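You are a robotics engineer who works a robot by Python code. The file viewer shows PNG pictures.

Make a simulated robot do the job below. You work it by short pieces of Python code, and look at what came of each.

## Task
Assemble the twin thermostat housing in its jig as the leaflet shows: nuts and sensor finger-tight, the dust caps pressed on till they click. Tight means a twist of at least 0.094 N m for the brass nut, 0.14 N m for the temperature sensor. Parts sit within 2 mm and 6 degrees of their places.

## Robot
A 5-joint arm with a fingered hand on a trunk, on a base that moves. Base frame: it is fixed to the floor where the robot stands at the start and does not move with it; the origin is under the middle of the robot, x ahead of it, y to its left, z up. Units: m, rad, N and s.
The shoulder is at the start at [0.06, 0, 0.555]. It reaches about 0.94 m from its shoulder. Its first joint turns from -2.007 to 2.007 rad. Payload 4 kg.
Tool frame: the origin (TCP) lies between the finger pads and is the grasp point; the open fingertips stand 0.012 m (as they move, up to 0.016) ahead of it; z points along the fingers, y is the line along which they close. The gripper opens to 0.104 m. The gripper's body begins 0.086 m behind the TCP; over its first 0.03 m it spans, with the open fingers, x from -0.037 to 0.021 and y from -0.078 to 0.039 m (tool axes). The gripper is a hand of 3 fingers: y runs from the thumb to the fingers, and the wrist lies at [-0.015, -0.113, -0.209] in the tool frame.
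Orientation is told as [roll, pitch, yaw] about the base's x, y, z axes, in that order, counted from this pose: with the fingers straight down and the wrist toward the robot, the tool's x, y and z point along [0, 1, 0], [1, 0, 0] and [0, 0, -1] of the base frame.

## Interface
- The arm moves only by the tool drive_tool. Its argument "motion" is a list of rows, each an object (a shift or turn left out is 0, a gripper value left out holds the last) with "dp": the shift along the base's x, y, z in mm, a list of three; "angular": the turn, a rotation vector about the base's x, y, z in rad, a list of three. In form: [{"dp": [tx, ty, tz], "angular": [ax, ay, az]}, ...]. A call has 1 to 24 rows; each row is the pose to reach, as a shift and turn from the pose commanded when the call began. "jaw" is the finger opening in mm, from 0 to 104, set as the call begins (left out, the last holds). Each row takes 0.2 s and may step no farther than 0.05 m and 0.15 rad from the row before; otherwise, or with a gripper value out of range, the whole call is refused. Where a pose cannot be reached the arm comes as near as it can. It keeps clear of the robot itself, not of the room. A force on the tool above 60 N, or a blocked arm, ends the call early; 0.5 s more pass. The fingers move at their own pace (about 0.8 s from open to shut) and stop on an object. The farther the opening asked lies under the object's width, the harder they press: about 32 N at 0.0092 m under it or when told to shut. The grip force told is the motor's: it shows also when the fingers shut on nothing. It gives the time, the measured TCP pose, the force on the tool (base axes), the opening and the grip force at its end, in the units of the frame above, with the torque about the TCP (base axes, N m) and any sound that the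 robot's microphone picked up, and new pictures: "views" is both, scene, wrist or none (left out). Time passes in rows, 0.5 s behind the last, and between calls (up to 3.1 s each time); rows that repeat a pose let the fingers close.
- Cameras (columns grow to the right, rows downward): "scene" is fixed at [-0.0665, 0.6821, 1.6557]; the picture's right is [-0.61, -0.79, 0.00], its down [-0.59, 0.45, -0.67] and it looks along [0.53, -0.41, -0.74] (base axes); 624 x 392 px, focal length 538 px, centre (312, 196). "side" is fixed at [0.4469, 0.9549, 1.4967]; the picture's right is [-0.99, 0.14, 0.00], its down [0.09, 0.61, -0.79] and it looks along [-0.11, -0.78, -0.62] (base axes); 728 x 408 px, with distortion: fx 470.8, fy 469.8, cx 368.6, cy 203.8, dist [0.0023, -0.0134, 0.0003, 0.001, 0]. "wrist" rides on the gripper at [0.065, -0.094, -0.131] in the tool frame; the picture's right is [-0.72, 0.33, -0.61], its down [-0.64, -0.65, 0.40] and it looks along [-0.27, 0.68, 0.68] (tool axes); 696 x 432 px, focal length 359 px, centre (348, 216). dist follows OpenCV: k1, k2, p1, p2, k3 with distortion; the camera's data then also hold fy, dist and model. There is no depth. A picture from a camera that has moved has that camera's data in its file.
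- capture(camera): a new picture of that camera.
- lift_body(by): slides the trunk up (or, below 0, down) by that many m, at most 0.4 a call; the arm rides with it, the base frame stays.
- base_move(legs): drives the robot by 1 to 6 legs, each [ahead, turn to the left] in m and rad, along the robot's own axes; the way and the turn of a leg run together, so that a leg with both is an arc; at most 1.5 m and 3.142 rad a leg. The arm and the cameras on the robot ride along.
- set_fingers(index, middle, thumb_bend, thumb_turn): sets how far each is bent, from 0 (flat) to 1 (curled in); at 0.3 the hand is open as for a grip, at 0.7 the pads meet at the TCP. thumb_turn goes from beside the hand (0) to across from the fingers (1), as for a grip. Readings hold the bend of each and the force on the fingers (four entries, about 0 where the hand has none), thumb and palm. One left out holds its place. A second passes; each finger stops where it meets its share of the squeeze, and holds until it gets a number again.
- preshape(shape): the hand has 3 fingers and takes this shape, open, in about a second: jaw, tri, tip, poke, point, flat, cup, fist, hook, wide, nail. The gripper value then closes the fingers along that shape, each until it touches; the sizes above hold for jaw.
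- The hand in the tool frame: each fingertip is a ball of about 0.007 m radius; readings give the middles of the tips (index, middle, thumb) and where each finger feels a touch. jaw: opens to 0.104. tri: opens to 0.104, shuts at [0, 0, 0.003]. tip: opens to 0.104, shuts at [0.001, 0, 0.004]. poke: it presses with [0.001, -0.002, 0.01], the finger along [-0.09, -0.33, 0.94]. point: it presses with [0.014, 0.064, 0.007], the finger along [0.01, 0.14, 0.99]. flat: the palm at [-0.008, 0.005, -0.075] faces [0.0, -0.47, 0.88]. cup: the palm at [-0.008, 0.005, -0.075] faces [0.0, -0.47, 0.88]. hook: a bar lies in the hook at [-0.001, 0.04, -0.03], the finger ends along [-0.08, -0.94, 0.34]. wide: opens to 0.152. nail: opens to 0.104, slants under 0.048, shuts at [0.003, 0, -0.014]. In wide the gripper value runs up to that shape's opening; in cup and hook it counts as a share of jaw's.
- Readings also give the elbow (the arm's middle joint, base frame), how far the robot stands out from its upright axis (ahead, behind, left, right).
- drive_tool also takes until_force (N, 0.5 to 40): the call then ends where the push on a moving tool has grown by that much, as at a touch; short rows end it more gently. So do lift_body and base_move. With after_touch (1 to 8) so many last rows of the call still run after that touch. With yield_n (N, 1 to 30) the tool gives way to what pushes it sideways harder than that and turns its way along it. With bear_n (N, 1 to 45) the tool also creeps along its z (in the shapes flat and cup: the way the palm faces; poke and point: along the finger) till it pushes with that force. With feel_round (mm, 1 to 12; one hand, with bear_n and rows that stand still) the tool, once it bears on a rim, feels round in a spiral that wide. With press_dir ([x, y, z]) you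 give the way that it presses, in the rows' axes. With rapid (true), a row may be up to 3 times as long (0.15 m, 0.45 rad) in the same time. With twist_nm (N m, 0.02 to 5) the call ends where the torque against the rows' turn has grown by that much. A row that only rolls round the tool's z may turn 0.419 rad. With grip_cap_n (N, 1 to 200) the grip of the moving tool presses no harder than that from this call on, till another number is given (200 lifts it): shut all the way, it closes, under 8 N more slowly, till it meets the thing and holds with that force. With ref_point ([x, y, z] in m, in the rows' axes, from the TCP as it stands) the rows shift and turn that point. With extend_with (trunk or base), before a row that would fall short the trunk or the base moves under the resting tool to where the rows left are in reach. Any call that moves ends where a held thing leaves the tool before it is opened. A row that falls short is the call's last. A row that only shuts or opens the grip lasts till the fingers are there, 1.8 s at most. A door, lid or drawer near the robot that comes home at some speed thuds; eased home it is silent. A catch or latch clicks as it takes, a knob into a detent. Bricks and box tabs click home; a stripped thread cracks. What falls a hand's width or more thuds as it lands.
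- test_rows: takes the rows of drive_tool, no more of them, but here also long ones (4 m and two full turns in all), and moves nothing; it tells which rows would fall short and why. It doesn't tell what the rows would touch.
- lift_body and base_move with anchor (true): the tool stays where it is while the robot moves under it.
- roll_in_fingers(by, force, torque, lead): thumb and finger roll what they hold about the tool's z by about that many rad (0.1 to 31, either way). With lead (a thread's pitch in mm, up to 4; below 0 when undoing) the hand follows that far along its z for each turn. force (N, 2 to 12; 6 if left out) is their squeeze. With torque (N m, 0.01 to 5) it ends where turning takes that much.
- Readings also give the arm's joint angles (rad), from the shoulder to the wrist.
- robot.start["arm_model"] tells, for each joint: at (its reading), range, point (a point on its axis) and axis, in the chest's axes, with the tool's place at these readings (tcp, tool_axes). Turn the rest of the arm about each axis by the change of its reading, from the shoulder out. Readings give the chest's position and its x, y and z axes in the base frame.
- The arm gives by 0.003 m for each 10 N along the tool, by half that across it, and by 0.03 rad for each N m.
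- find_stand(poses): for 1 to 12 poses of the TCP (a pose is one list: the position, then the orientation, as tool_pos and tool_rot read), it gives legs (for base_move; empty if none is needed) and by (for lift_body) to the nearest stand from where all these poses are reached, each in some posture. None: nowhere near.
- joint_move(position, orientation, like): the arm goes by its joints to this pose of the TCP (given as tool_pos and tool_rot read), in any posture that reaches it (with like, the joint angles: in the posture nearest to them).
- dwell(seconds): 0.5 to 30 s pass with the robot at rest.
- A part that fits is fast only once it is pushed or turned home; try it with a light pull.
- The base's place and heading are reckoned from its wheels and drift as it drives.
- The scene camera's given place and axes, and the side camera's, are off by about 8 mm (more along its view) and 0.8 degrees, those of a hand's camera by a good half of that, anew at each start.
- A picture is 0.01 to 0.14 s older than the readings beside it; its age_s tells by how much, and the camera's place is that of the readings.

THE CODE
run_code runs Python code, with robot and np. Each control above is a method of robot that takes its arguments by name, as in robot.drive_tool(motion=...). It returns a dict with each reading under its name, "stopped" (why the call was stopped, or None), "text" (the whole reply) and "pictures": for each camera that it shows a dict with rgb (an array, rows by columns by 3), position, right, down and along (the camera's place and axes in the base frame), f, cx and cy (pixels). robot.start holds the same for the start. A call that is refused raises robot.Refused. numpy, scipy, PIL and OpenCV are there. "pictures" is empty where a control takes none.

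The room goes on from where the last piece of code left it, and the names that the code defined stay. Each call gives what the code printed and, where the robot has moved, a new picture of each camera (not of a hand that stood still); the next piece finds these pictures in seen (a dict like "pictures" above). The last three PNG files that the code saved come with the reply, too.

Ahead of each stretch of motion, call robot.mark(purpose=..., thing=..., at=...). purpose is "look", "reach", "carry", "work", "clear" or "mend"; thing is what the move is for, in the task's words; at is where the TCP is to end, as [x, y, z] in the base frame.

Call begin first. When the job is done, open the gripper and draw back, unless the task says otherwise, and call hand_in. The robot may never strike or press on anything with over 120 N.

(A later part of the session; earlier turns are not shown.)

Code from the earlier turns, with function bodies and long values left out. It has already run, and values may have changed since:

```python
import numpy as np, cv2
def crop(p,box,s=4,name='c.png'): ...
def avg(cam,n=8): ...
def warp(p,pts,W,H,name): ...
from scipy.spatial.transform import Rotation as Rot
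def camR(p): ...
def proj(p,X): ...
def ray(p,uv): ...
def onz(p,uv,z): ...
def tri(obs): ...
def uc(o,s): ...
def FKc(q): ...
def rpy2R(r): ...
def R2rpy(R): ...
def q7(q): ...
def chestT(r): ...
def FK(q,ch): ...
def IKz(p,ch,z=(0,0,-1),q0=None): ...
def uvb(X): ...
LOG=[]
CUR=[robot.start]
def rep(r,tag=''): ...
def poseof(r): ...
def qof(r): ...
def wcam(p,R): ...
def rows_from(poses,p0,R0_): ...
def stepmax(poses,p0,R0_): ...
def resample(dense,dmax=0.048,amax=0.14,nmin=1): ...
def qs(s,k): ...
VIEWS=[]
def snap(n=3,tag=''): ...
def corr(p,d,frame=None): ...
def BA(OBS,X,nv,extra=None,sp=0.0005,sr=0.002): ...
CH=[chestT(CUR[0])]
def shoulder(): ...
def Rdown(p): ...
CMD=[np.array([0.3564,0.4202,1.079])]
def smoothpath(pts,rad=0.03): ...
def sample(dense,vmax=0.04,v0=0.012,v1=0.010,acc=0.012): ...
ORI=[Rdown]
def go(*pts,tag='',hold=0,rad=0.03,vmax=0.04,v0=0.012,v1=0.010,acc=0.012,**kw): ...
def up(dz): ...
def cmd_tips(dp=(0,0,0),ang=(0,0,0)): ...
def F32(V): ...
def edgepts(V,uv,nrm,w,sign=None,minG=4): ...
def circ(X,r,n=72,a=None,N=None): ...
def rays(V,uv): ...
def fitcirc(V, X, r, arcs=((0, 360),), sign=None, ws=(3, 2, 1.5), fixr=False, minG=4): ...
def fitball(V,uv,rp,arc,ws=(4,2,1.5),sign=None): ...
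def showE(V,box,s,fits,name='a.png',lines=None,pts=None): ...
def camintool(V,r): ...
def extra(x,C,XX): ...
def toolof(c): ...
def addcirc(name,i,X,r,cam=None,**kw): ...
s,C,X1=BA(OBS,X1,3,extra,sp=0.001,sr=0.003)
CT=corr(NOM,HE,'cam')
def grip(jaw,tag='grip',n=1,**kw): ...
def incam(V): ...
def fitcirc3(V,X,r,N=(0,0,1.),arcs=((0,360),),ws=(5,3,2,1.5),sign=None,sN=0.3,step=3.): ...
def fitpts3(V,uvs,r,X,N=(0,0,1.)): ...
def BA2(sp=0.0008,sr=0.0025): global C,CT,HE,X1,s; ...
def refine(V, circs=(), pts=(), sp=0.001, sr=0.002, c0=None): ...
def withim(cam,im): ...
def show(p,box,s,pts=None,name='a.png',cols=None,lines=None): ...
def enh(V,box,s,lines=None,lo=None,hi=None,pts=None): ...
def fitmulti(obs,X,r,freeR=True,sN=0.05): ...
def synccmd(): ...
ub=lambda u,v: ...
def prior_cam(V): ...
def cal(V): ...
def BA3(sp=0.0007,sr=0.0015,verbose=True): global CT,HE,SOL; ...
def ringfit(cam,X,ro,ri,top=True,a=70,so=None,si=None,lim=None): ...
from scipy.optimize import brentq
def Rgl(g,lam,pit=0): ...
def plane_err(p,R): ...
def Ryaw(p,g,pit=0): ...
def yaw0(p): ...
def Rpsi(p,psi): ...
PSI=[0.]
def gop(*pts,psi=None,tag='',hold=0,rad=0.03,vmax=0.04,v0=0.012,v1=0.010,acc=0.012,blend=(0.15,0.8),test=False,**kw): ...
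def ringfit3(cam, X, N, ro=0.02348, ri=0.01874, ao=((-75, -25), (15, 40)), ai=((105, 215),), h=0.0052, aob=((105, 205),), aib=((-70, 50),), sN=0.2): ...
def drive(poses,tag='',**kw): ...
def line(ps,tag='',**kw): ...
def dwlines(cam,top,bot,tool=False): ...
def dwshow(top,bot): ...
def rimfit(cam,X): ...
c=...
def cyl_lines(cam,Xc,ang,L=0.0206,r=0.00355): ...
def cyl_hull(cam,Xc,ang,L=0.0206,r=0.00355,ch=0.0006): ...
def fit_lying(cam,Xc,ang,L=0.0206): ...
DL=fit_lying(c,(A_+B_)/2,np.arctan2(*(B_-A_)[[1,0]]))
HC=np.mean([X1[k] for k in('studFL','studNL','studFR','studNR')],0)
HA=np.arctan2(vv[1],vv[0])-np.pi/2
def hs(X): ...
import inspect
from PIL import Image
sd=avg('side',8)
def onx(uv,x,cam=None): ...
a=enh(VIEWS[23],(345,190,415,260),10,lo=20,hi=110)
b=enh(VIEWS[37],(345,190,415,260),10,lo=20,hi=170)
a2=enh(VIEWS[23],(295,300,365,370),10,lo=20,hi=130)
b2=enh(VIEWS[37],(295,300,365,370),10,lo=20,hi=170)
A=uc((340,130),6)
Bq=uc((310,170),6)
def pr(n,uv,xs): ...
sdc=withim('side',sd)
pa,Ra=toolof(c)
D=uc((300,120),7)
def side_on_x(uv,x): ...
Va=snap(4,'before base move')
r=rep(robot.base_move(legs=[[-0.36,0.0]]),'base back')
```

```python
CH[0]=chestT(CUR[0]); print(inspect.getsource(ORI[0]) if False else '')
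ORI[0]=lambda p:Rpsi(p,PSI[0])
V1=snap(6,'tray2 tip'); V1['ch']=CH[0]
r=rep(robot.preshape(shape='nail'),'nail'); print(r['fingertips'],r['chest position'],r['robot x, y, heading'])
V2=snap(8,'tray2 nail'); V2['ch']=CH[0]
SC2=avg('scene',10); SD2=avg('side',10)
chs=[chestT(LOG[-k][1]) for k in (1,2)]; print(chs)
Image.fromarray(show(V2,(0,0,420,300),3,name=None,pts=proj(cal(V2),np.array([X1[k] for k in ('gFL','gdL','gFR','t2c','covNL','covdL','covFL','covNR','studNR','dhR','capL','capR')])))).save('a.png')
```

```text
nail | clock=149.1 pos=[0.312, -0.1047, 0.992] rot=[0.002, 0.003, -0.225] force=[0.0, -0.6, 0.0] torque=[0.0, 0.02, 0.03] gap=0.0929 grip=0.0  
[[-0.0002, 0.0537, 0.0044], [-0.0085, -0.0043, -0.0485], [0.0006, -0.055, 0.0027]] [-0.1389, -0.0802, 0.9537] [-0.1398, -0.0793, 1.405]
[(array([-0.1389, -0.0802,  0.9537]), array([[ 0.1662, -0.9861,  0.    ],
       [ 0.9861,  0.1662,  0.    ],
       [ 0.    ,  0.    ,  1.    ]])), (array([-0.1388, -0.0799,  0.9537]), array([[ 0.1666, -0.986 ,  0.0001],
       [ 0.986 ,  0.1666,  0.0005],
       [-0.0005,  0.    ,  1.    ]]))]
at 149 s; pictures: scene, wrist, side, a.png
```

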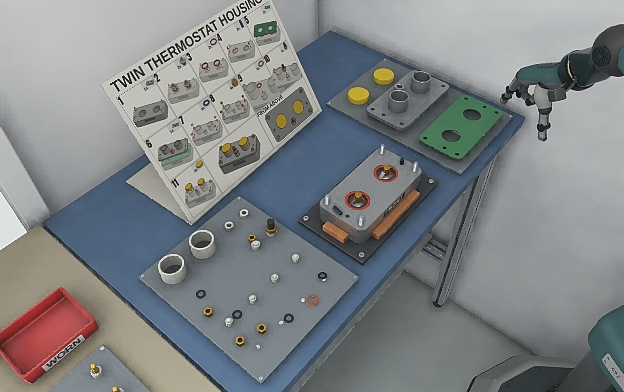

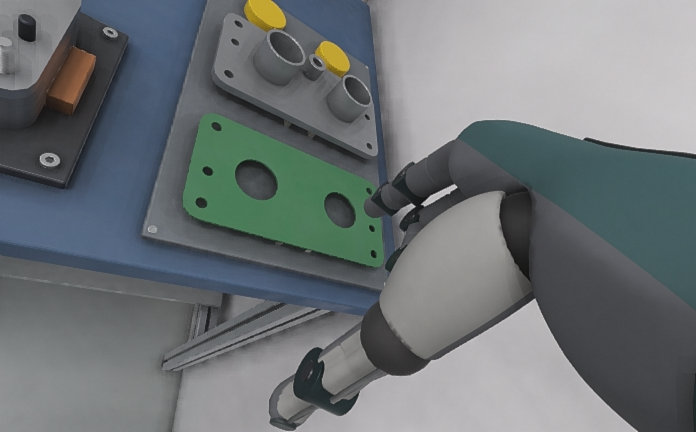

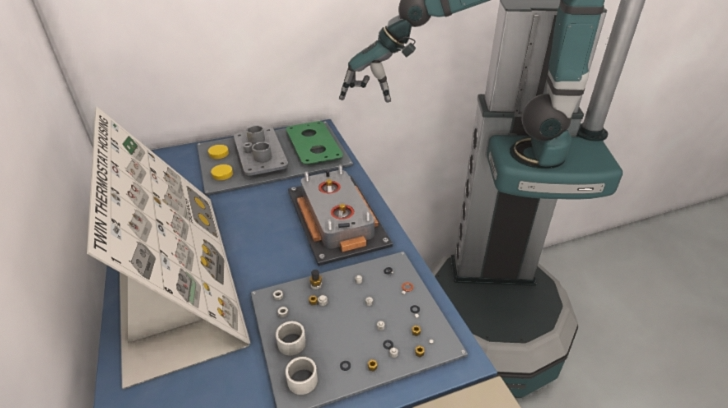

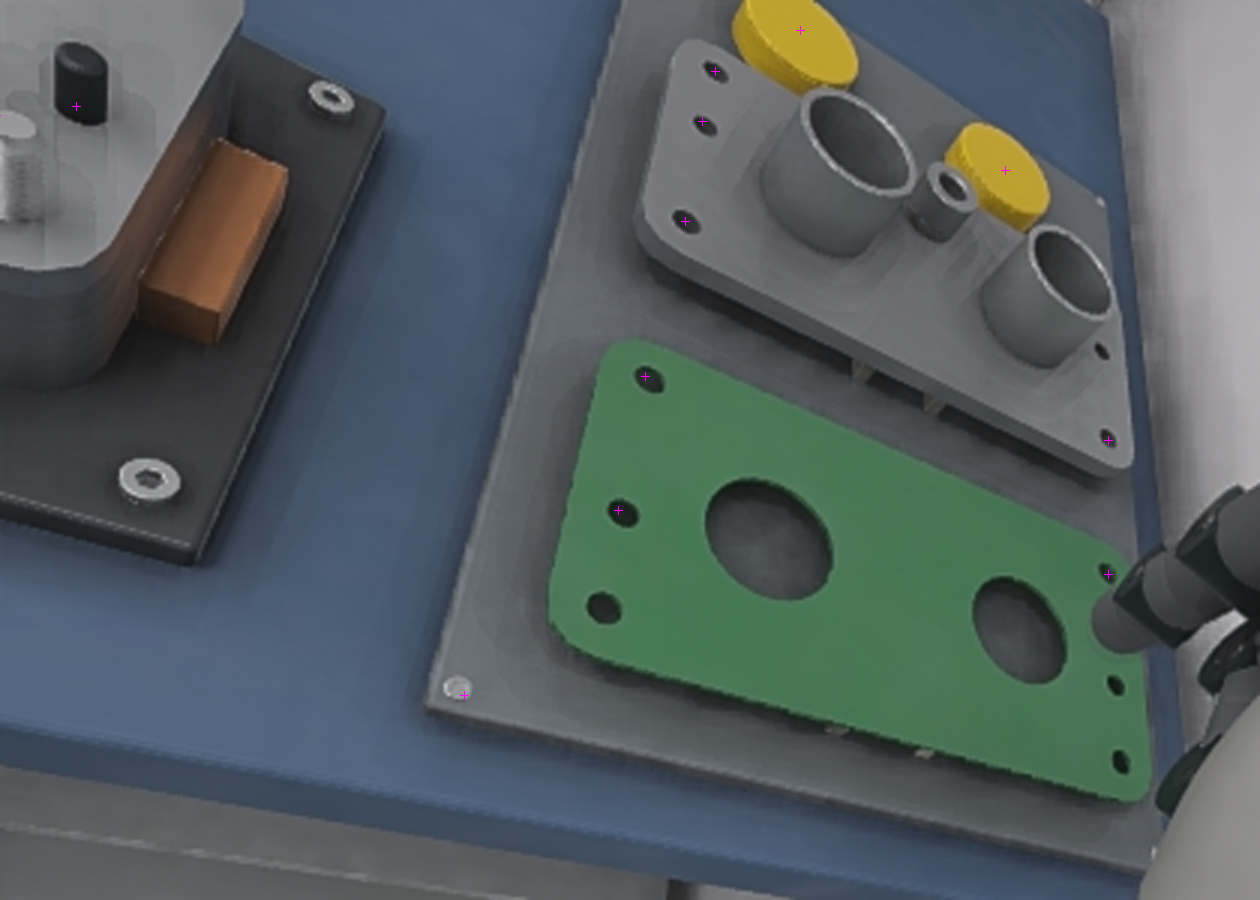

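```python
CMD[0]=np.array(CUR[0]['tool_pos']); CMD[1]=ORI[0](CMD[0]); CMD[0]=synccmd(); CMD[1]=ORI[0](CMD[0]); print(CMD[0],shoulder(),R2rpy(CMD[1]))
def cyl_pts(c_,r,hw,n=14): # joint barrel, axis along tool x
    a=np.linspace(0,2*np.pi,n,endpoint=False); return np.vstack([np.c_[np.full(n,c_[0]+s),c_[1]+r*np.cos(a),c_[2]+r*np.sin(a)] for s in (-hw,-hw/2,0,hw/2,hw)])
_S=np.array([[np.sqrt(1-z*z)*np.cos(i*2.39996),np.sqrt(1-z*z)*np.sin(i*2.39996),z] for i,z in enumerate(np.linspace(-1,1,60))])
def cap_pts(a,b,r,r2=None,n=6):
    r2=r if r2 is None else r2; return np.vstack([np.array(a)*(1-t)+np.array(b)*t+_S*(r*(1-t)+r2*t) for t in np.linspace(0,1,n)])
def handpts(shape,g):
    h=g/2+7.5
    if shape=='nail':
        it=np.array([1,h,-13.5]); iD=it+[1.5,11,-8.5]; iP=np.array([8,h+16,-47]); tt=np.array([0,-h,-13.7]); tI=tt+[0,-19,-10]; tM=np.array([0,-h-18,-55])
    else:
        it=np.array([1,h,4.]); iD=it+[2,5.5,-13.5]; iP=np.array([8,h+11,-35]); tt=np.array([0,-h,3.3]); tI=tt+[0,-7,-19]; tM=np.array([0,-22-0.55*(h-6),-44])
    iM=np.array([14,28,-84.]); tC=np.array([0,-25,-88.]); mP=np.array([-12,32,-27.]); mD=np.array([-11,3,-29.5]); mt=np.array([-9,-3,-50.]); mM=np.array([-17,28,-80.])
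    H=dict(itip=cap_pts(it,iD,6.9),iDIP=cyl_pts(iD,8,9),imid=cap_pts(iD,iP,7.8),iPIP=cyl_pts(iP,9.5,9.5),iprox=cap_pts(iP,iM,9,10),ttip=cap_pts(tt,tI,8.2),tIP=cyl_pts(tI,9.7,9.5),tprox=cap_pts(tI,tM,9,11),thenar=cap_pts(tM,tC,13,18),
           mPIP=cyl_pts(mP,9.5,9.5),mDIP=cyl_pts(mD,8.3,9),mmid=cap_pts(mP,mD,8),mtip=cap_pts(mD,mt,7),mprox=cap_pts(mP,mM,9,10),cam=cap_pts([70,-101,-136],[76,-112,-150],24))
    H['palm']=np.array([[x,y,z] for x in (-37,-8,24) for y,z in ((39,-80),(39,-100),(0,-86),(-40,-100),(-78,-116),(-90,-140),(0,-125))])
    return {k:v*1e-3 for k,v in H.items()}
ZT=0.8987
def obst0():
    O=[(k,X1[k][:2],0.004,0.9212) for k in ('studFL','studNL','studFR','studNR')]+[('knobL',X1['boreL'][:2],0.006,0.9158),('knobR',X1['boreR'][:2],0.006,0.9158),('archL',X1['boreL'][:2],0.014,0.905),('archR',X1['boreR'][:2],0.014,0.905),('dwR',X1['dhR'][:2],0.0037,0.9115),('sensor',X1['senstop'][:2],0.012,0.892)]
    return O
def hsv(P_): d=P_[:,:2]-HC[:2]; return d@[np.cos(HA),np.sin(HA)],d@[-np.sin(HA),np.cos(HA)]
def clear(p,R,shape,g,O=None,top=5,ztop=None,skip=()):
    O=obst0() if O is None else O; out=[]; ztop=ztop or ZT
    for k,Pt in handpts(shape,g).items():
        W=p+Pt@R.T
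        for n,xy,r_,zt in O:
            dr=np.linalg.norm(W[:,:2]-xy,axis=1)-r_; dz=W[:,2]-zt; d=np.where((dr>0)&(dz>0),np.hypot(dr,dz),np.maximum(dr,dz)); out.append((round(d.min()*1e3,1),k,n))
        u,v=hsv(W); dr=np.maximum(abs(u)-0.0535,abs(v)-0.1015); dz=W[:,2]-ztop; d=np.where((dr>0)&(dz>0),np.hypot(dr,dz),np.maximum(dr,dz))
        if k not in skip: out.append((round(d.min()*1e3,1),k,'top'))
        ub_=W[:,:2]@[np.cos(np.radians(12.5)),np.sin(np.radians(12.5))]; dr=0.312-ub_; dz=W[:,2]-0.86; d=np.where((dr>0)&(dz>0),np.hypot(dr,dz),np.maximum(dr,dz))
        if k not in skip: out.append((round(d.min()*1e3,1),k,'bench'))
    return [(float(a),b,c_) for a,b,c_ in sorted(out)[:top]]
BT=np.array([0.0006,0,-0.0137])
def Rlam(B,lam,off=BT):
    # y horizontal, lean lam about y, tool point `off` at B; returns TCP, R
    def e(g): R=Rgl(g,lam); return plane_err(np.array(B)-R@off,R)
    b=np.arctan2(*(np.array(B)-shoulder())[1::-1]); g0=b+np.arctan(np.sin(lam)/0.7547)
    g=brentq(e,g0-0.4,g0+0.4); R=Rgl(g,lam); return np.array(B)-R@off,R
def yawof(R): return np.degrees(np.arctan2(R[1,1],R[0,1]))
def hw(u,v,z): return np.array([HC[0]+1e-3*(u*np.cos(HA)-v*np.sin(HA)),HC[1]+1e-3*(u*np.sin(HA)+v*np.cos(HA)),z])
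for lam in (25,30,35):
    p,R=Rlam([0.3950,0.2704,ZT+0.0093],np.radians(lam)); print('pick',lam,round(yawof(R),1),clear(p,R,'nail',18,skip=('itip','ttip')))
for lam in (30,0,-15,-22,-28):
    p,R=Rlam(hw(25,3,ZT+0.0093),np.radians(lam)); print('rock',lam,round(yawof(R),1),clear(p,R,'nail',4,skip=('itip','ttip')))
for lam in (62,68,75,82):
    for g in (4,20):
        p,R=Rlam(np.r_[X1['dhL'][:2],ZT+0.0105]+[-0.005,0,0],np.radians(lam)); print('ins',lam,g,round(yawof(R),1),clear(p,R,'nail',g))
    print(robot.test_rows(motion=rows_from([(p,R)],*CMD))['text'][:300])
```

```text
[ 0.3113 -0.1056  0.9931] [-0.1288 -0.0207  0.9537] [-0.0001  0.     -0.224 ]
Traceback (most recent call last):
  File "code92", line 43, in <module>
    p,R=Rlam([0.3950,0.2704,ZT+0.0093],np.radians(lam)); print('pick',lam,round(yawof(R),1),clear(p,R,'nail',18,skip=('itip','ttip')))
        ~~~~^^^^^^^^^^^^^^^^^^^^^^^^^^^^^^^^^^^^^^^^^^^
  File "code92", line 39, in Rlam
    g=brentq(e,g0-0.4,g0+0.4); R=Rgl(g,lam); return np.array(B)-R@off,R
ValueError: f(a) and f(b) must have different signs
at 149 s; pictures: scene, wrist, side
```

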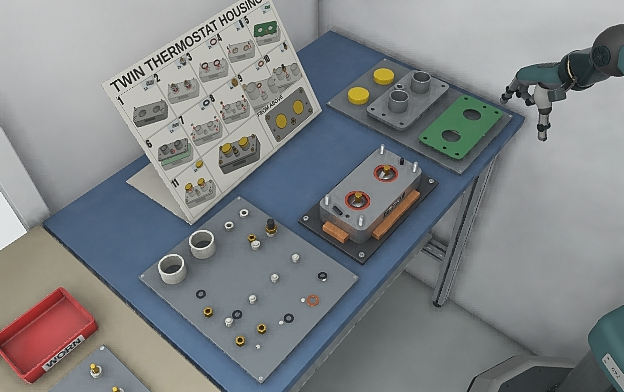

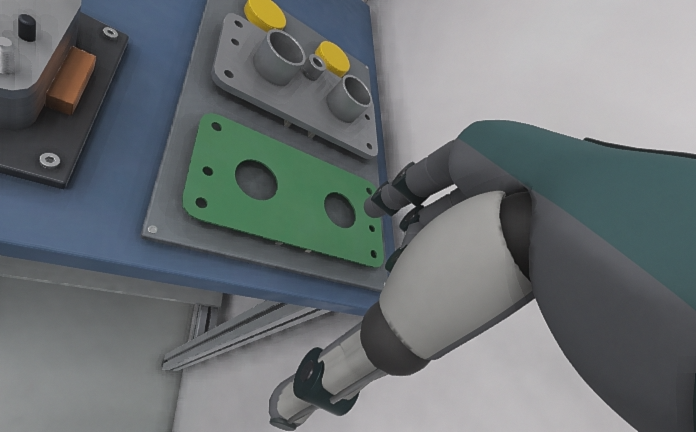

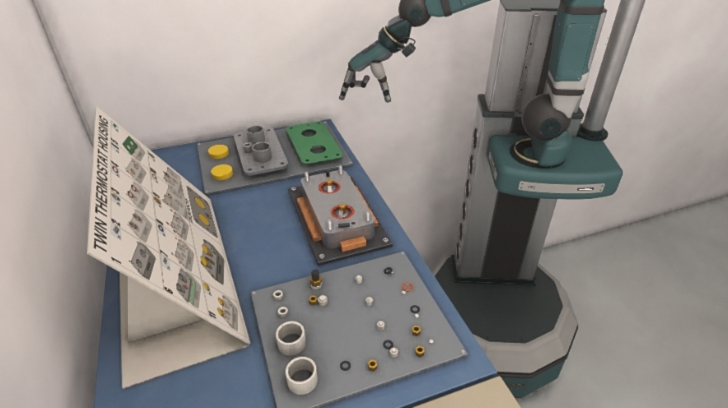

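```python
def Rlam(B,lam,off=BT):
    # y horizontal, lean lam about y (camera side down for lam>0), tool point `off` at B; returns TCP, R
    def e(g): R=Rgl(g,-lam); return plane_err(np.array(B)-R@off,R)
    b=np.arctan2(*(np.array(B)-shoulder())[1::-1]); g0=b+np.arctan(np.sin(lam)/0.7547)
    g=brentq(e,g0-0.4,g0+0.4); R=Rgl(g,-lam); return np.array(B)-R@off,R
for lam in (25,30,35):
    p,R=Rlam([0.3950,0.2704,ZT+0.0093],np.radians(lam)); print('pick',lam,round(yawof(R),1),R[2,0].round(2),clear(p,R,'nail',18,skip=('itip','ttip')))
for lam in (30,0,-15,-22,-28):
    p,R=Rlam(hw(25,3,ZT+0.0093),np.radians(lam)); print('rock',lam,round(yawof(R),1),clear(p,R,'nail',4,skip=('itip','ttip')))
for lam in (62,68,75,82):
    for g in (4,20):
        p,R=Rlam(np.r_[X1['dhL'][:2],ZT+0.0105]+[-0.005,0,0],np.radians(lam)); print('ins',lam,g,round(yawof(R),1),clear(p,R,'nail',g))
    print(robot.test_rows(motion=rows_from([(p,R)],*CMD))['text'][:300])
```

```text
pick 25 58.7 -0.42 [(4.4, 'mPIP', 'studFL'), (4.4, 'mmid', 'studFL'), (6.0, 'tIP', 'top'), (7.1, 'tIP', 'archL'), (7.5, 'mprox', 'studFL')]
pick 30 63.3 -0.5 [(5.3, 'tIP', 'top'), (5.4, 'tIP', 'knobL'), (6.1, 'ttip', 'archL'), (6.3, 'tIP', 'archL'), (7.3, 'mPIP', 'studFL')]
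pick 35 67.3 -0.57 [(3.7, 'tIP', 'knobL'), (4.6, 'tIP', 'top'), (4.8, 'tIP', 'archL'), (5.3, 'ttip', 'archL'), (5.7, 'tprox', 'archL')]
rock 30 55.0 [(4.3, 'iDIP', 'top'), (5.3, 'tIP', 'top'), (7.7, 'imid', 'top'), (9.3, 'tprox', 'top'), (12.6, 'tIP', 'archR')]
rock 0 19.2 [(9.8, 'iDIP', 'top'), (9.8, 'imid', 'top'), (9.8, 'tIP', 'top'), (10.3, 'tprox', 'top'), (13.4, 'mPIP', 'top')]
rock -15 -0.6 [(7.2, 'tIP', 'top'), (7.5, 'mPIP', 'top'), (7.9, 'iDIP', 'top'), (10.1, 'tprox', 'top'), (10.2, 'mprox', 'top')]
rock -22 -8.4 [(4.8, 'mPIP', 'top'), (6.0, 'tIP', 'top'), (7.1, 'iDIP', 'top'), (8.3, 'mprox', 'top'), (8.7, 'mDIP', 'top')]
rock -28 -14.0 [(2.5, 'mPIP', 'top'), (5.0, 'tIP', 'top'), (6.4, 'iDIP', 'top'), (6.4, 'mDIP', 'top'), (6.5, 'mprox', 'top')]
ins 62 4 81.3 [(2.9, 'tIP', 'top'), (3.1, 'ttip', 'top'), (3.4, 'itip', 'top'), (3.6, 'tprox', 'studNL'), (4.3, 'iDIP', 'top')]
ins 62 20 81.3 [(2.9, 'tIP', 'top'), (3.1, 'ttip', 'top'), (3.7, 'itip', 'top'), (5.3, 'mtip', 'studNL'), (5.5, 'mDIP', 'studNL')]
would fall short: row 1 (row 1: the arm can't take that pose from this posture; short by 0.358 m and 1.745 rad; another posture of the arm reaches the last pose; with extend_with the robot looks for a place from which the rows are in reach)
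fingertips at the last pose, as now bent (base frame): [[0.
ins 68 4 82.8 [(2.5, 'tIP', 'top'), (2.9, 'mtip', 'studNL'), (3.1, 'ttip', 'top'), (3.4, 'iDIP', 'top'), (3.4, 'itip', 'top')]
ins 68 20 82.8 [(2.5, 'tIP', 'top'), (2.9, 'mtip', 'studNL'), (3.1, 'ttip', 'top'), (3.8, 'itip', 'top'), (4.5, 'mDIP', 'studNL')]
would fall short: row 1 (row 1: the arm can't take that pose from this posture; short by 0.369 m and 1.868 rad; another posture of the arm reaches the last pose; with extend_with the robot looks for a place from which the rows are in reach)
fingertips at the last pose, as now bent (base frame): [[0.
ins 75 4 84.1 [(0.8, 'mtip', 'studNL'), (2.0, 'tIP', 'top'), (2.4, 'iDIP', 'top'), (3.0, 'ttip', 'top'), (3.2, 'itip', 'top')]
ins 75 20 84.1 [(0.8, 'mtip', 'studNL'), (2.0, 'tIP', 'top'), (3.0, 'ttip', 'top'), (3.5, 'mDIP', 'studNL'), (4.0, 'itip', 'top')]
would fall short: row 1 (row 1: the arm can't take that pose from this posture; short by 0.369 m and 1.937 rad; another posture of the arm reaches the last pose; with extend_with the robot looks for a place from which the rows are in reach)
fingertips at the last pose, as now bent (base frame): [[0.
ins 82 4 85.0 [(-0.4, 'mtip', 'studNL'), (1.7, 'iDIP', 'top'), (1.8, 'tIP', 'top'), (2.8, 'mDIP', 'studNL'), (2.9, 'ttip', 'top')]
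ins 82 20 85.0 [(-0.4, 'mtip', 'studNL'), (1.8, 'tIP', 'top'), (2.8, 'mDIP', 'studNL'), (2.9, 'ttip', 'top'), (3.5, 'tprox', 'top')]
would fall short: row 1 (row 1: the arm can't take that pose from this posture; short by 0.37 m and 2.007 rad; another posture of the arm reaches the last pose; with extend_with the robot looks for a place from which the rows are in reach)
fingertips at the last pose, as now bent (base frame): [[0.3
at 149 s; pictures: scene, wrist, side
```

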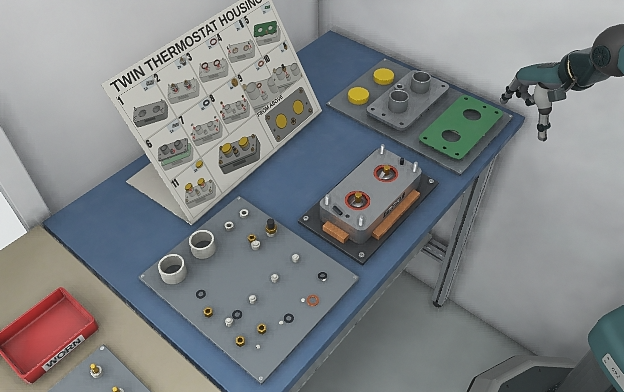

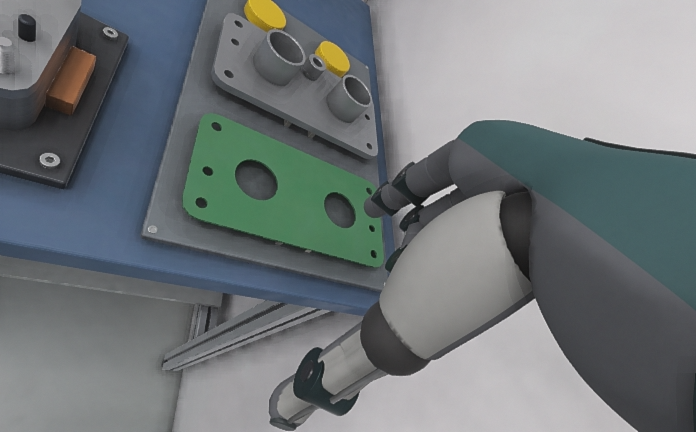

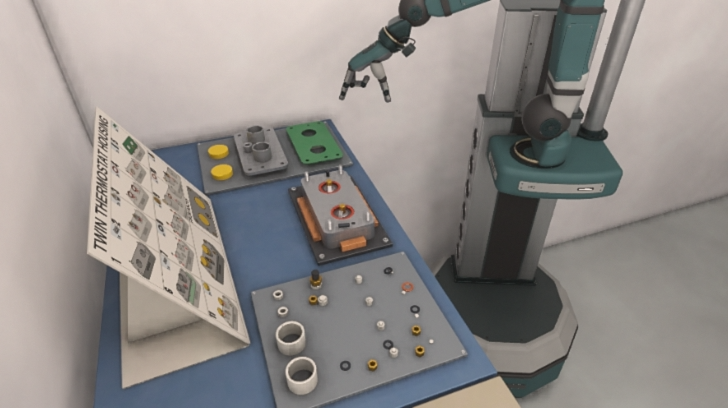

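```python
LAM=[0.0]; Z3=np.zeros(3)
ORI[0]=lambda p:Rlam(p,LAM[0],Z3)[1]
def lpath(wps,off=BT,rad=0.03,vmax=0.04,v0=0.012,v1=0.010,acc=0.012,amax=0.13,start=None,RL=None):
    RL=RL or Rlam
    p0,R0_,l0=start or (CMD[0],CMD[1],LAM[0])
    W=[np.r_[p0+R0_@off,l0*0.08]]+[np.r_[B,np.radians(l)*0.08] for B,l in wps]
    d=smoothpath(W,rad); s=np.r_[0,np.cumsum(np.linalg.norm(np.diff(d,axis=0),axis=1))]; g=np.linspace(0,s[-1],80)
    d=np.stack([np.interp(g,s,d[:,i]) for i in range(4)],1); P_=[RL(x[:3],x[3]/0.08,off) for x in d]
    ds=[np.hypot(np.linalg.norm(a[0]-b[0]),vmax/amax*Rot.from_matrix(a[1]@b[1].T).magnitude()) for a,b in zip(P_,P_[1:])]; s=np.r_[0,np.cumsum(ds)]
    ss=np.array(sample(np.c_[s,0*s,0*s],vmax,v0,v1,acc))[:,0]; X=np.stack([np.interp(ss,s,d[:,i]) for i in range(4)],1)
    return [RL(x[:3],x[3]/0.08,off) for x in X],X[:,3]/0.08
def gol(*wps,tag='',off=BT,hold=0,test=None,rad=0.03,vmax=0.04,v0=0.012,v1=0.010,acc=0.012,amax=0.13,**kw):
    poses,L=lpath(wps,off,rad,vmax,v0,v1,acc,amax); poses=poses+[poses[-1]]*hold
    if test:
        print(len(poses),np.round(stepmax(poses,*CMD),3),robot.test_rows(motion=rows_from(poses[:24],*CMD))['text'].split('\n')[0][:260])
        if test is not True: print('  min clear',sorted([clear(p,R,*test,top=1,skip=('itip','ttip'))[0]+(i,) for i,(p,R) in enumerate(poses)])[:3])
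        return
    LAM[0]=L[-1]; return drive(poses,tag,**kw)
def Bnow(off=BT): return CMD[0]+CMD[1]@off
Bp=np.array([0.3950,0.2704,ZT+0.0093])
w=[(np.array([0.385,0.16,0.985]),22),(Bp+[0,0,0.06],30),(Bp+[0,0,0.019],30)]
gol(*w,test=('nail',20))
robot.mark(purpose='mend',thing='dowel pin',at=[float(x) for x in Rlam(Bp,np.radians(30))[0]])
r=gol(*w,tag='hover lying',jaw=20,hold=1); print(r['fingertips'])
V=snap(6,'hover lying'); V['ch']=CH[0]
```

```text
18 [0.029 0.1  ] every row is in reach
  min clear [(11.6, 'itip', 'studFL', 17), (19.6, 'itip', 'studFL', 16), (37.7, 'itip', 'studFL', 15)]
hover lying | clock=153.3 pos=[0.4035, 0.2685, 0.9146] rot=[-0.524, -0.002, 1.104] force=[-0.6, -0.3, -0.2] torque=[-0.02, 0.03, -0.01] gap=0.0195 grip=0.0  
    joints allow a turn about the tool's z of: [0.0, 0.0]
[[0.0029, 0.0184, -0.013], [-0.0098, -0.004, -0.047], [0.0028, -0.0181, -0.0143]]
at 153 s; pictures: scene, wrist, side
```

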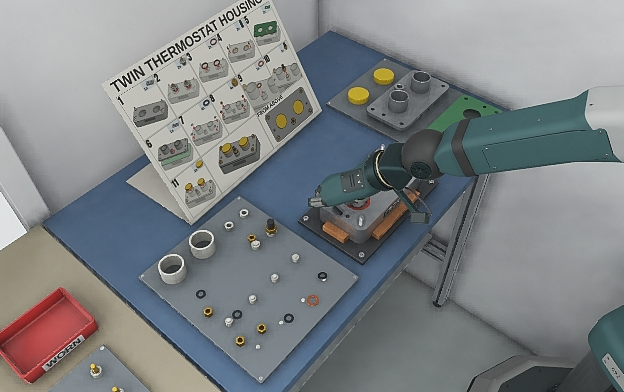

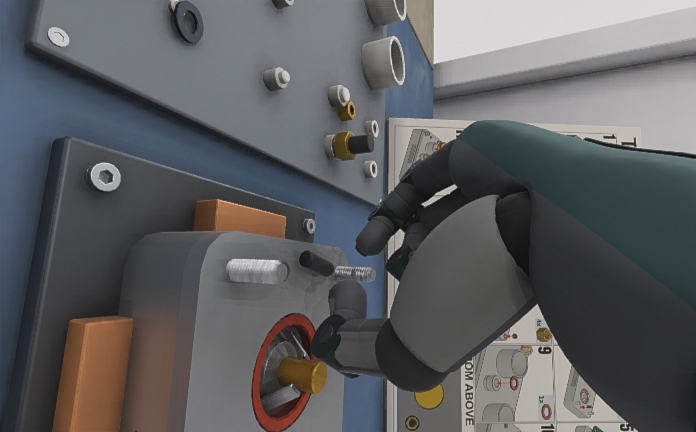

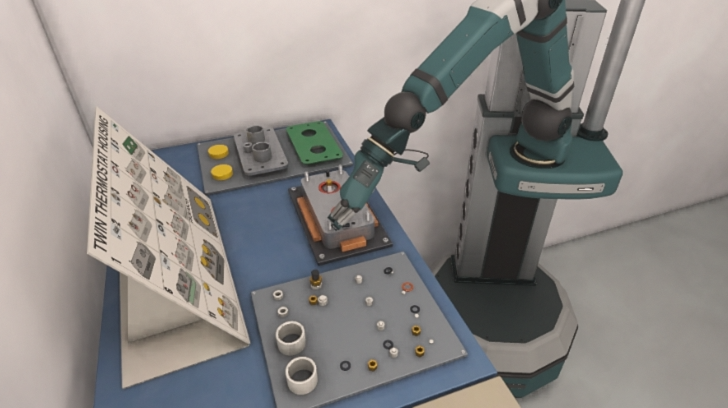

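```python
c=cal(V)
def overlay(c,extra=()):
    L=[]
    for k in ('studNL','studFL','studFR','studNR'):
        L+=[proj(c,circ(X1[k],0.0039)),proj(c,circ(np.r_[X1[k][:2],ZT],0.0039))]
    for k in ('boreL','boreR'): L.append(proj(c,circ(np.r_[X1[k][:2],ZT],0.0236)))
    for k in ('dhL','dhR'): L.append(proj(c,circ(np.r_[X1[k][:2],ZT],0.00405)))
    for k in ('jigNL','jigFL'): L.append(proj(c,circ(X1[k],0.006)))
    L.append(proj(c,circ(X1['senstop'],0.007)))
    return [np.vstack([l,l[:1]]) for l in L if np.abs(l).max()<3000]+list(extra)
h=cyl_hull(c,DL['X'],DL['ang'],DL['L']*1e-3)
Image.fromarray(show(V,(60,110,420,432),4,name=None,lines=overlay(c,[np.vstack([h,h[:1]])]))).save('a.png')
```

```text
at 153 s; pictures: a.png
```

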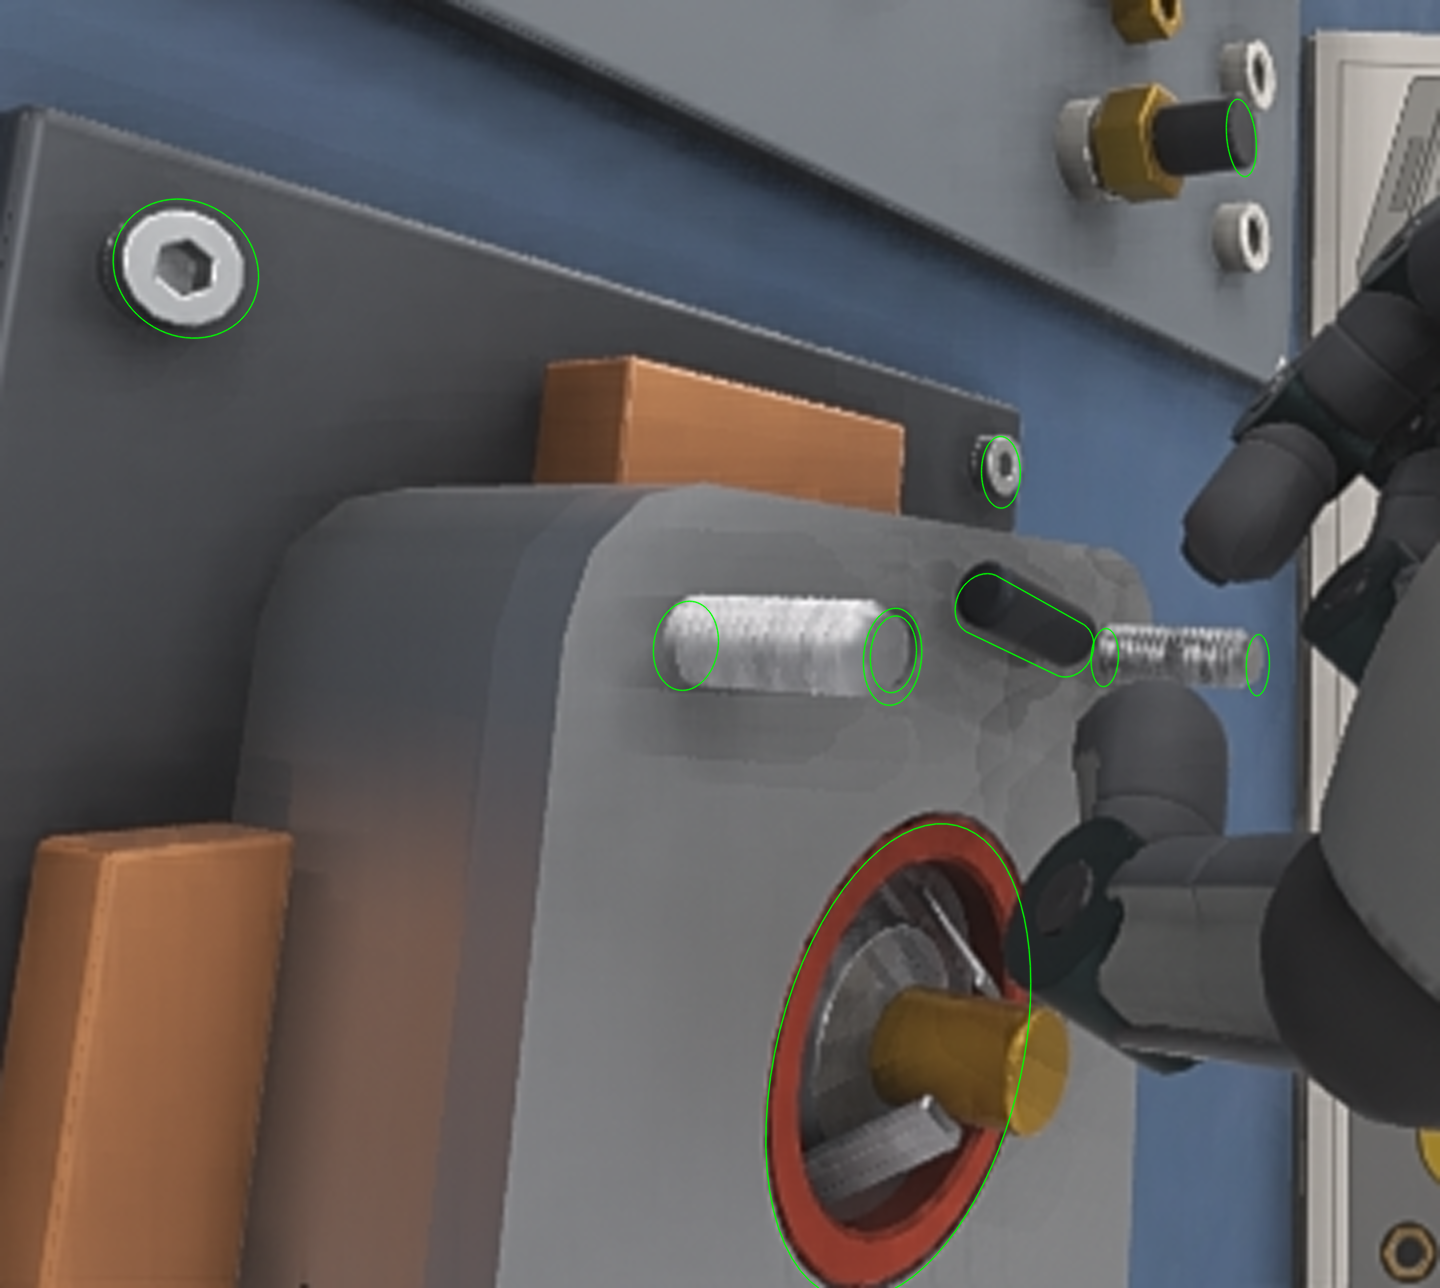

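```python
U=uc((60,110),4)
pts=[(X1['jigNL'],np.array(U(183,267))),(X1['jigFL'],np.array(U(1004,466))),(X1['senstop'],np.array(U(1241,135))),(X1['studFL'],np.array(U(1257,657))),(X1['studNL'],np.array(U(892,648)))]
c=refine(V,circs=[(np.r_[X1['boreL'][:2],ZT],0.0238,((-30,200),),None)],pts=pts,sp=0.002,sr=0.002); print(c['dx']*1e3,c['res'])
for uv in ((760,494),(900,516),(1040,541),(1100,548),(555,700),(520,1050),(1137,1200)):
    print(uv,hs(onz(c,U(*uv),ZT)))
pa,Ra=toolof(c); print('actual TCP',pa,'cmd',CMD[0],'diff',(pa-CMD[0])*1e3, Rot.from_matrix(Ra@CMD[1].T).as_rotvec())
D3=fit_lying(c,DL['X'],DL['ang'],L=0.0215); print(D3['X'],np.degrees(D3['ang']),D3['L'],D3['mad'],hs(D3['X']))
ct=incam(V); tips=np.array(CUR[0]['fingertips'])
def ballc(cam,X,r):
    d=np.array(X)-cam['position']; n=d/np.linalg.norm(d); e1=np.cross(n,[0.3,0.2,1]); e1/=np.linalg.norm(e1); e2=np.cross(n,e1); a=np.linspace(0,2*np.pi,60); return proj(cam,X+r*(np.cos(a)[:,None]*e1+np.sin(a)[:,None]*e2))
Image.fromarray(show(V,(210,215,400,340),7,name=None,lines=overlay(c,[D3['hull'],ballc(ct,tips[0],0.0069),ballc(ct,tips[2],0.0082)]))).save('a.png')
print('balls world',pa+tips[[0,2]]@Ra.T)
```

```text
[ 0.0405 -0.6718  0.8646  0.7914  4.0631 -3.4417] 0.6300229752075291
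(760, 494) [-31.1 101.2]
(900, 516) [ -9.1 101.2]
(1040, 541) [ 20.3 100.9]
(1100, 548) [ 36.1 101.3]
(555, 700) [-52.6  82.2]
(520, 1050) [-52.5  55.6]
(1137, 1200) [55.5 12.4]
actual TCP [0.4032 0.2676 0.9153] cmd [0.4016 0.2671 0.9154] diff [ 1.5974  0.5447 -0.0972] [ 0.0026  0.0039 -0.0039]
[0.395  0.2729 0.9025] 1.4858315887703524 22.340325464850633 0.2022281931408447 [12.4 91.3]
balls world [[0.4035 0.2881 0.9252]
 [0.3865 0.2558 0.9264]]
at 153 s; pictures: a.png
```

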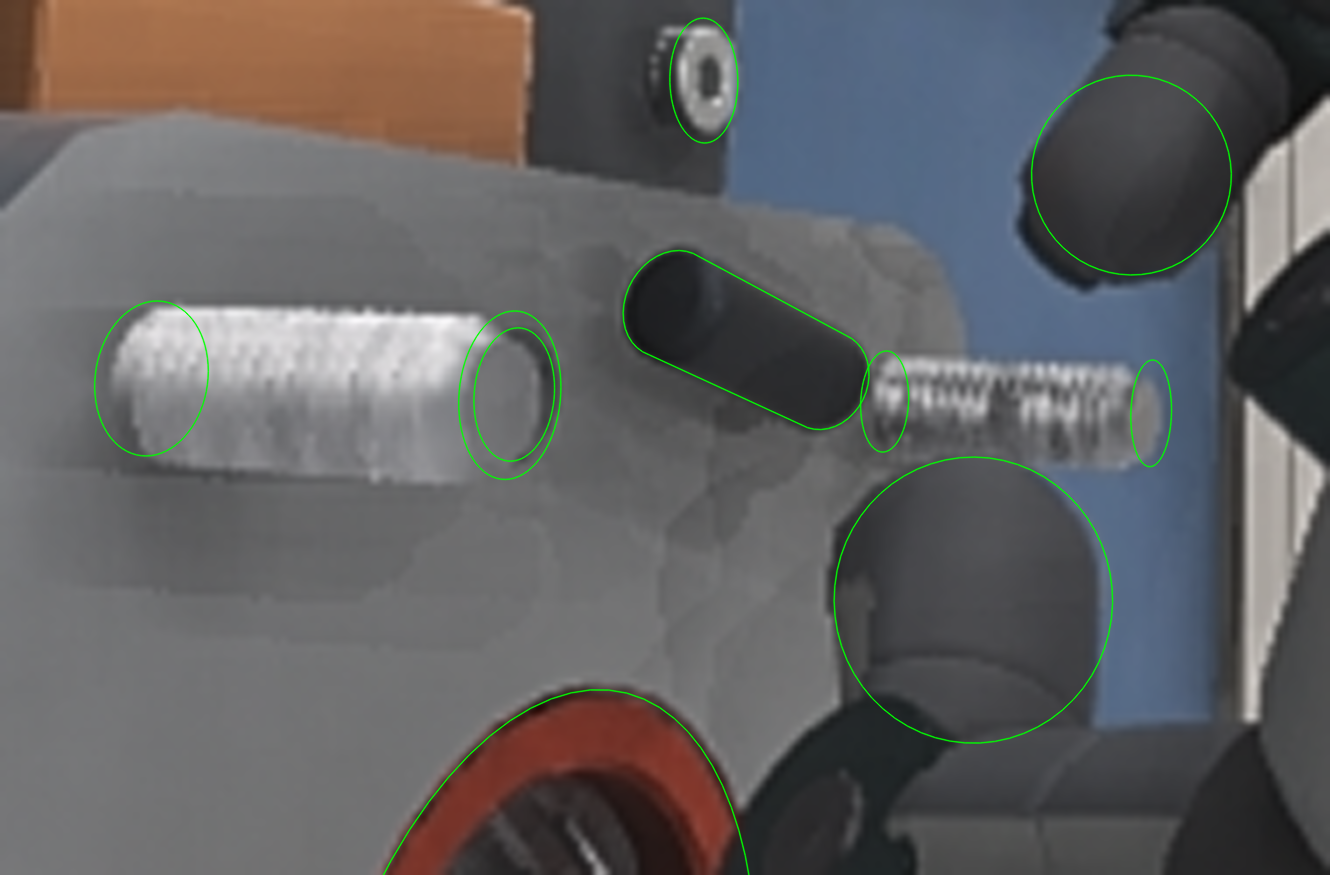

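```python
for uv in ((1020,232),(1088,290)):
    q=uc((210,215),7)(*uv); print(np.round(onz(CT,q,-0.0047)*1e3,1), np.round(onz(CT,q,-0.0065)*1e3,1))
B0=Bnow(); d=np.array([0.0003,-0.0013,0])
r=gol((B0+d+[0,0,-0.0145],30),tag='down',jaw=15,vmax=0.008,v0=0.005,v1=0.003,until_force=2.5); print(r['fingertips'])
if not r['stopped']:
    B0=Bnow(); r=drive([Rlam(B0+[0,0,-0.001*k],LAM[0]) for k in range(1,7)],'touch',until_force=1.5); print(r['fingertips'],r['finger forces'])
V=snap(6,'nails down'); V['ch']=CH[0]
Image.fromarray(show(V,(230,200,420,380),6,name=None)).save('a.png')
```

```text
[ 4.8 15.1 -4.7] [ 5.7 13.5 -6.5]
[-1.9 15.2 -4.7] [-0.9 13.6 -6.5]
down | clock=154.3 pos=[0.4027, 0.2674, 0.9001] rot=[-0.524, -0.002, 1.102] force=[-0.6, 0.2, 0.4] torque=[0.03, 0.0, 0.01] gap=0.0153 grip=0.0  
    joints allow a turn about the tool's z of: [0.0, 0.0]
[[0.0033, 0.0153, -0.0132], [-0.0081, -0.0043, -0.0484], [0.0031, -0.0164, -0.0152]]
touch | clock=155.9 pos=[0.402, 0.2666, 0.8982] rot=[-0.524, -0.002, 1.102] force=[0.3, -0.3, 0.8] torque=[0.02, 0.03, -0.01] gap=0.0146 grip=0.1 STOP: stopped in row 5: the force on the tool changed by as much as was asked; the commanded pose now lies on the row's line, as far along as the tool got
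    touch: [[0.0071, 0.0108, -0.005], -, [0.0083, -0.0111, -0.0069]]
    joints allow a turn about the tool's z of: [0.0, 0.0]
    stopped in row 5: the force on the tool changed by as much as was asked; the commanded pose now lies on the row's line, as far along as the tool got
[[0.0027, 0.0153, -0.0142], [-0.0081, -0.0043, -0.0484], [0.0018, -0.0152, -0.015]] [0.4, 0.0, 0.0, 0.1, 0.5, 0.0]
at 156 s; pictures: scene, wrist, side, a.png
```

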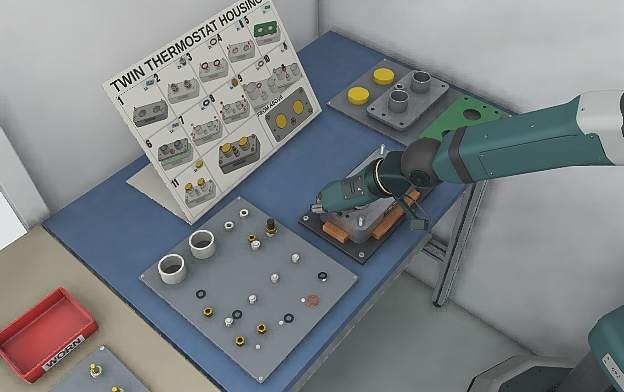

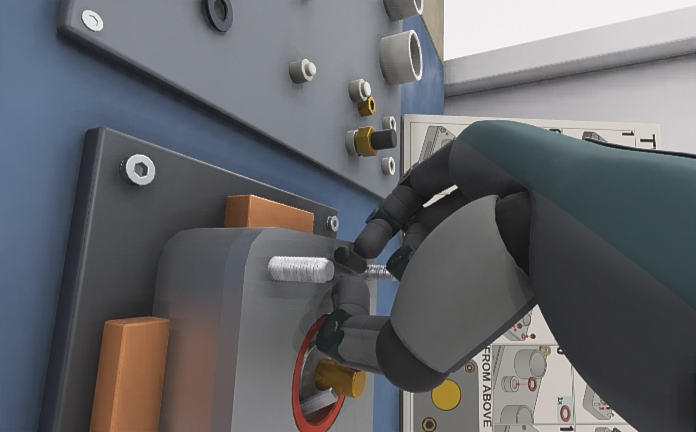

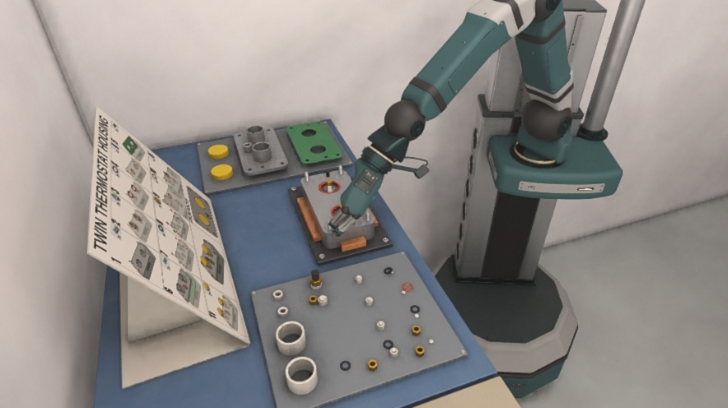

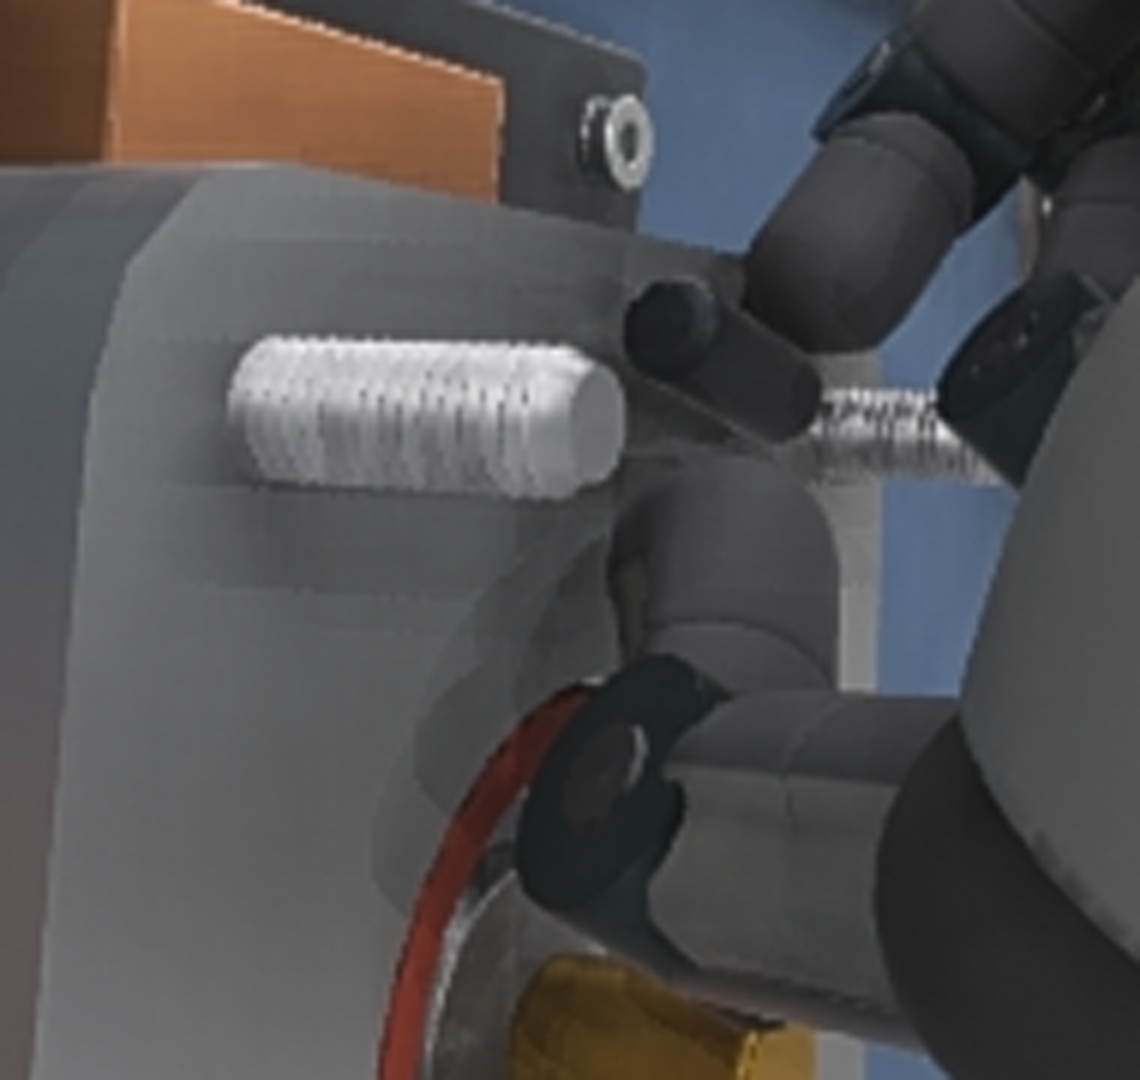

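```python
r=grip(0,n=2,grip_cap_n=5,bear_n=2,press_dir=[0,0,-1])
V=snap(6,'lying held'); V['ch']=CH[0]
Image.fromarray(enh(V,(290,200,420,340),8,lo=10,hi=140)).save('a.png')
```

```text
grip | clock=157.6 pos=[0.4022, 0.2665, 0.8984] rot=[-0.524, -0.002, 1.102] force=[1.5, 0.2, 2.4] torque=[0.02, -0.02, 0.02] gap=0.002 grip=3.4  
    mean force: [-0.05, 0.07, 1.6]
    touch: [[0.0038, 0.0012, -0.0073], -, [0.0023, -0.0069, -0.0103]]
    joints allow a turn about the tool's z of: [0.0, 0.0]
   tips [[0.0039, 0.0058, -0.0139], [-0.0084, -0.0036, -0.0528], [0.0023, -0.0129, -0.0145]] ff [4.0, 0.1, 0.1, 0.0, 2.5, 0.1]
at 158 s; pictures: scene, wrist, side, a.png
```

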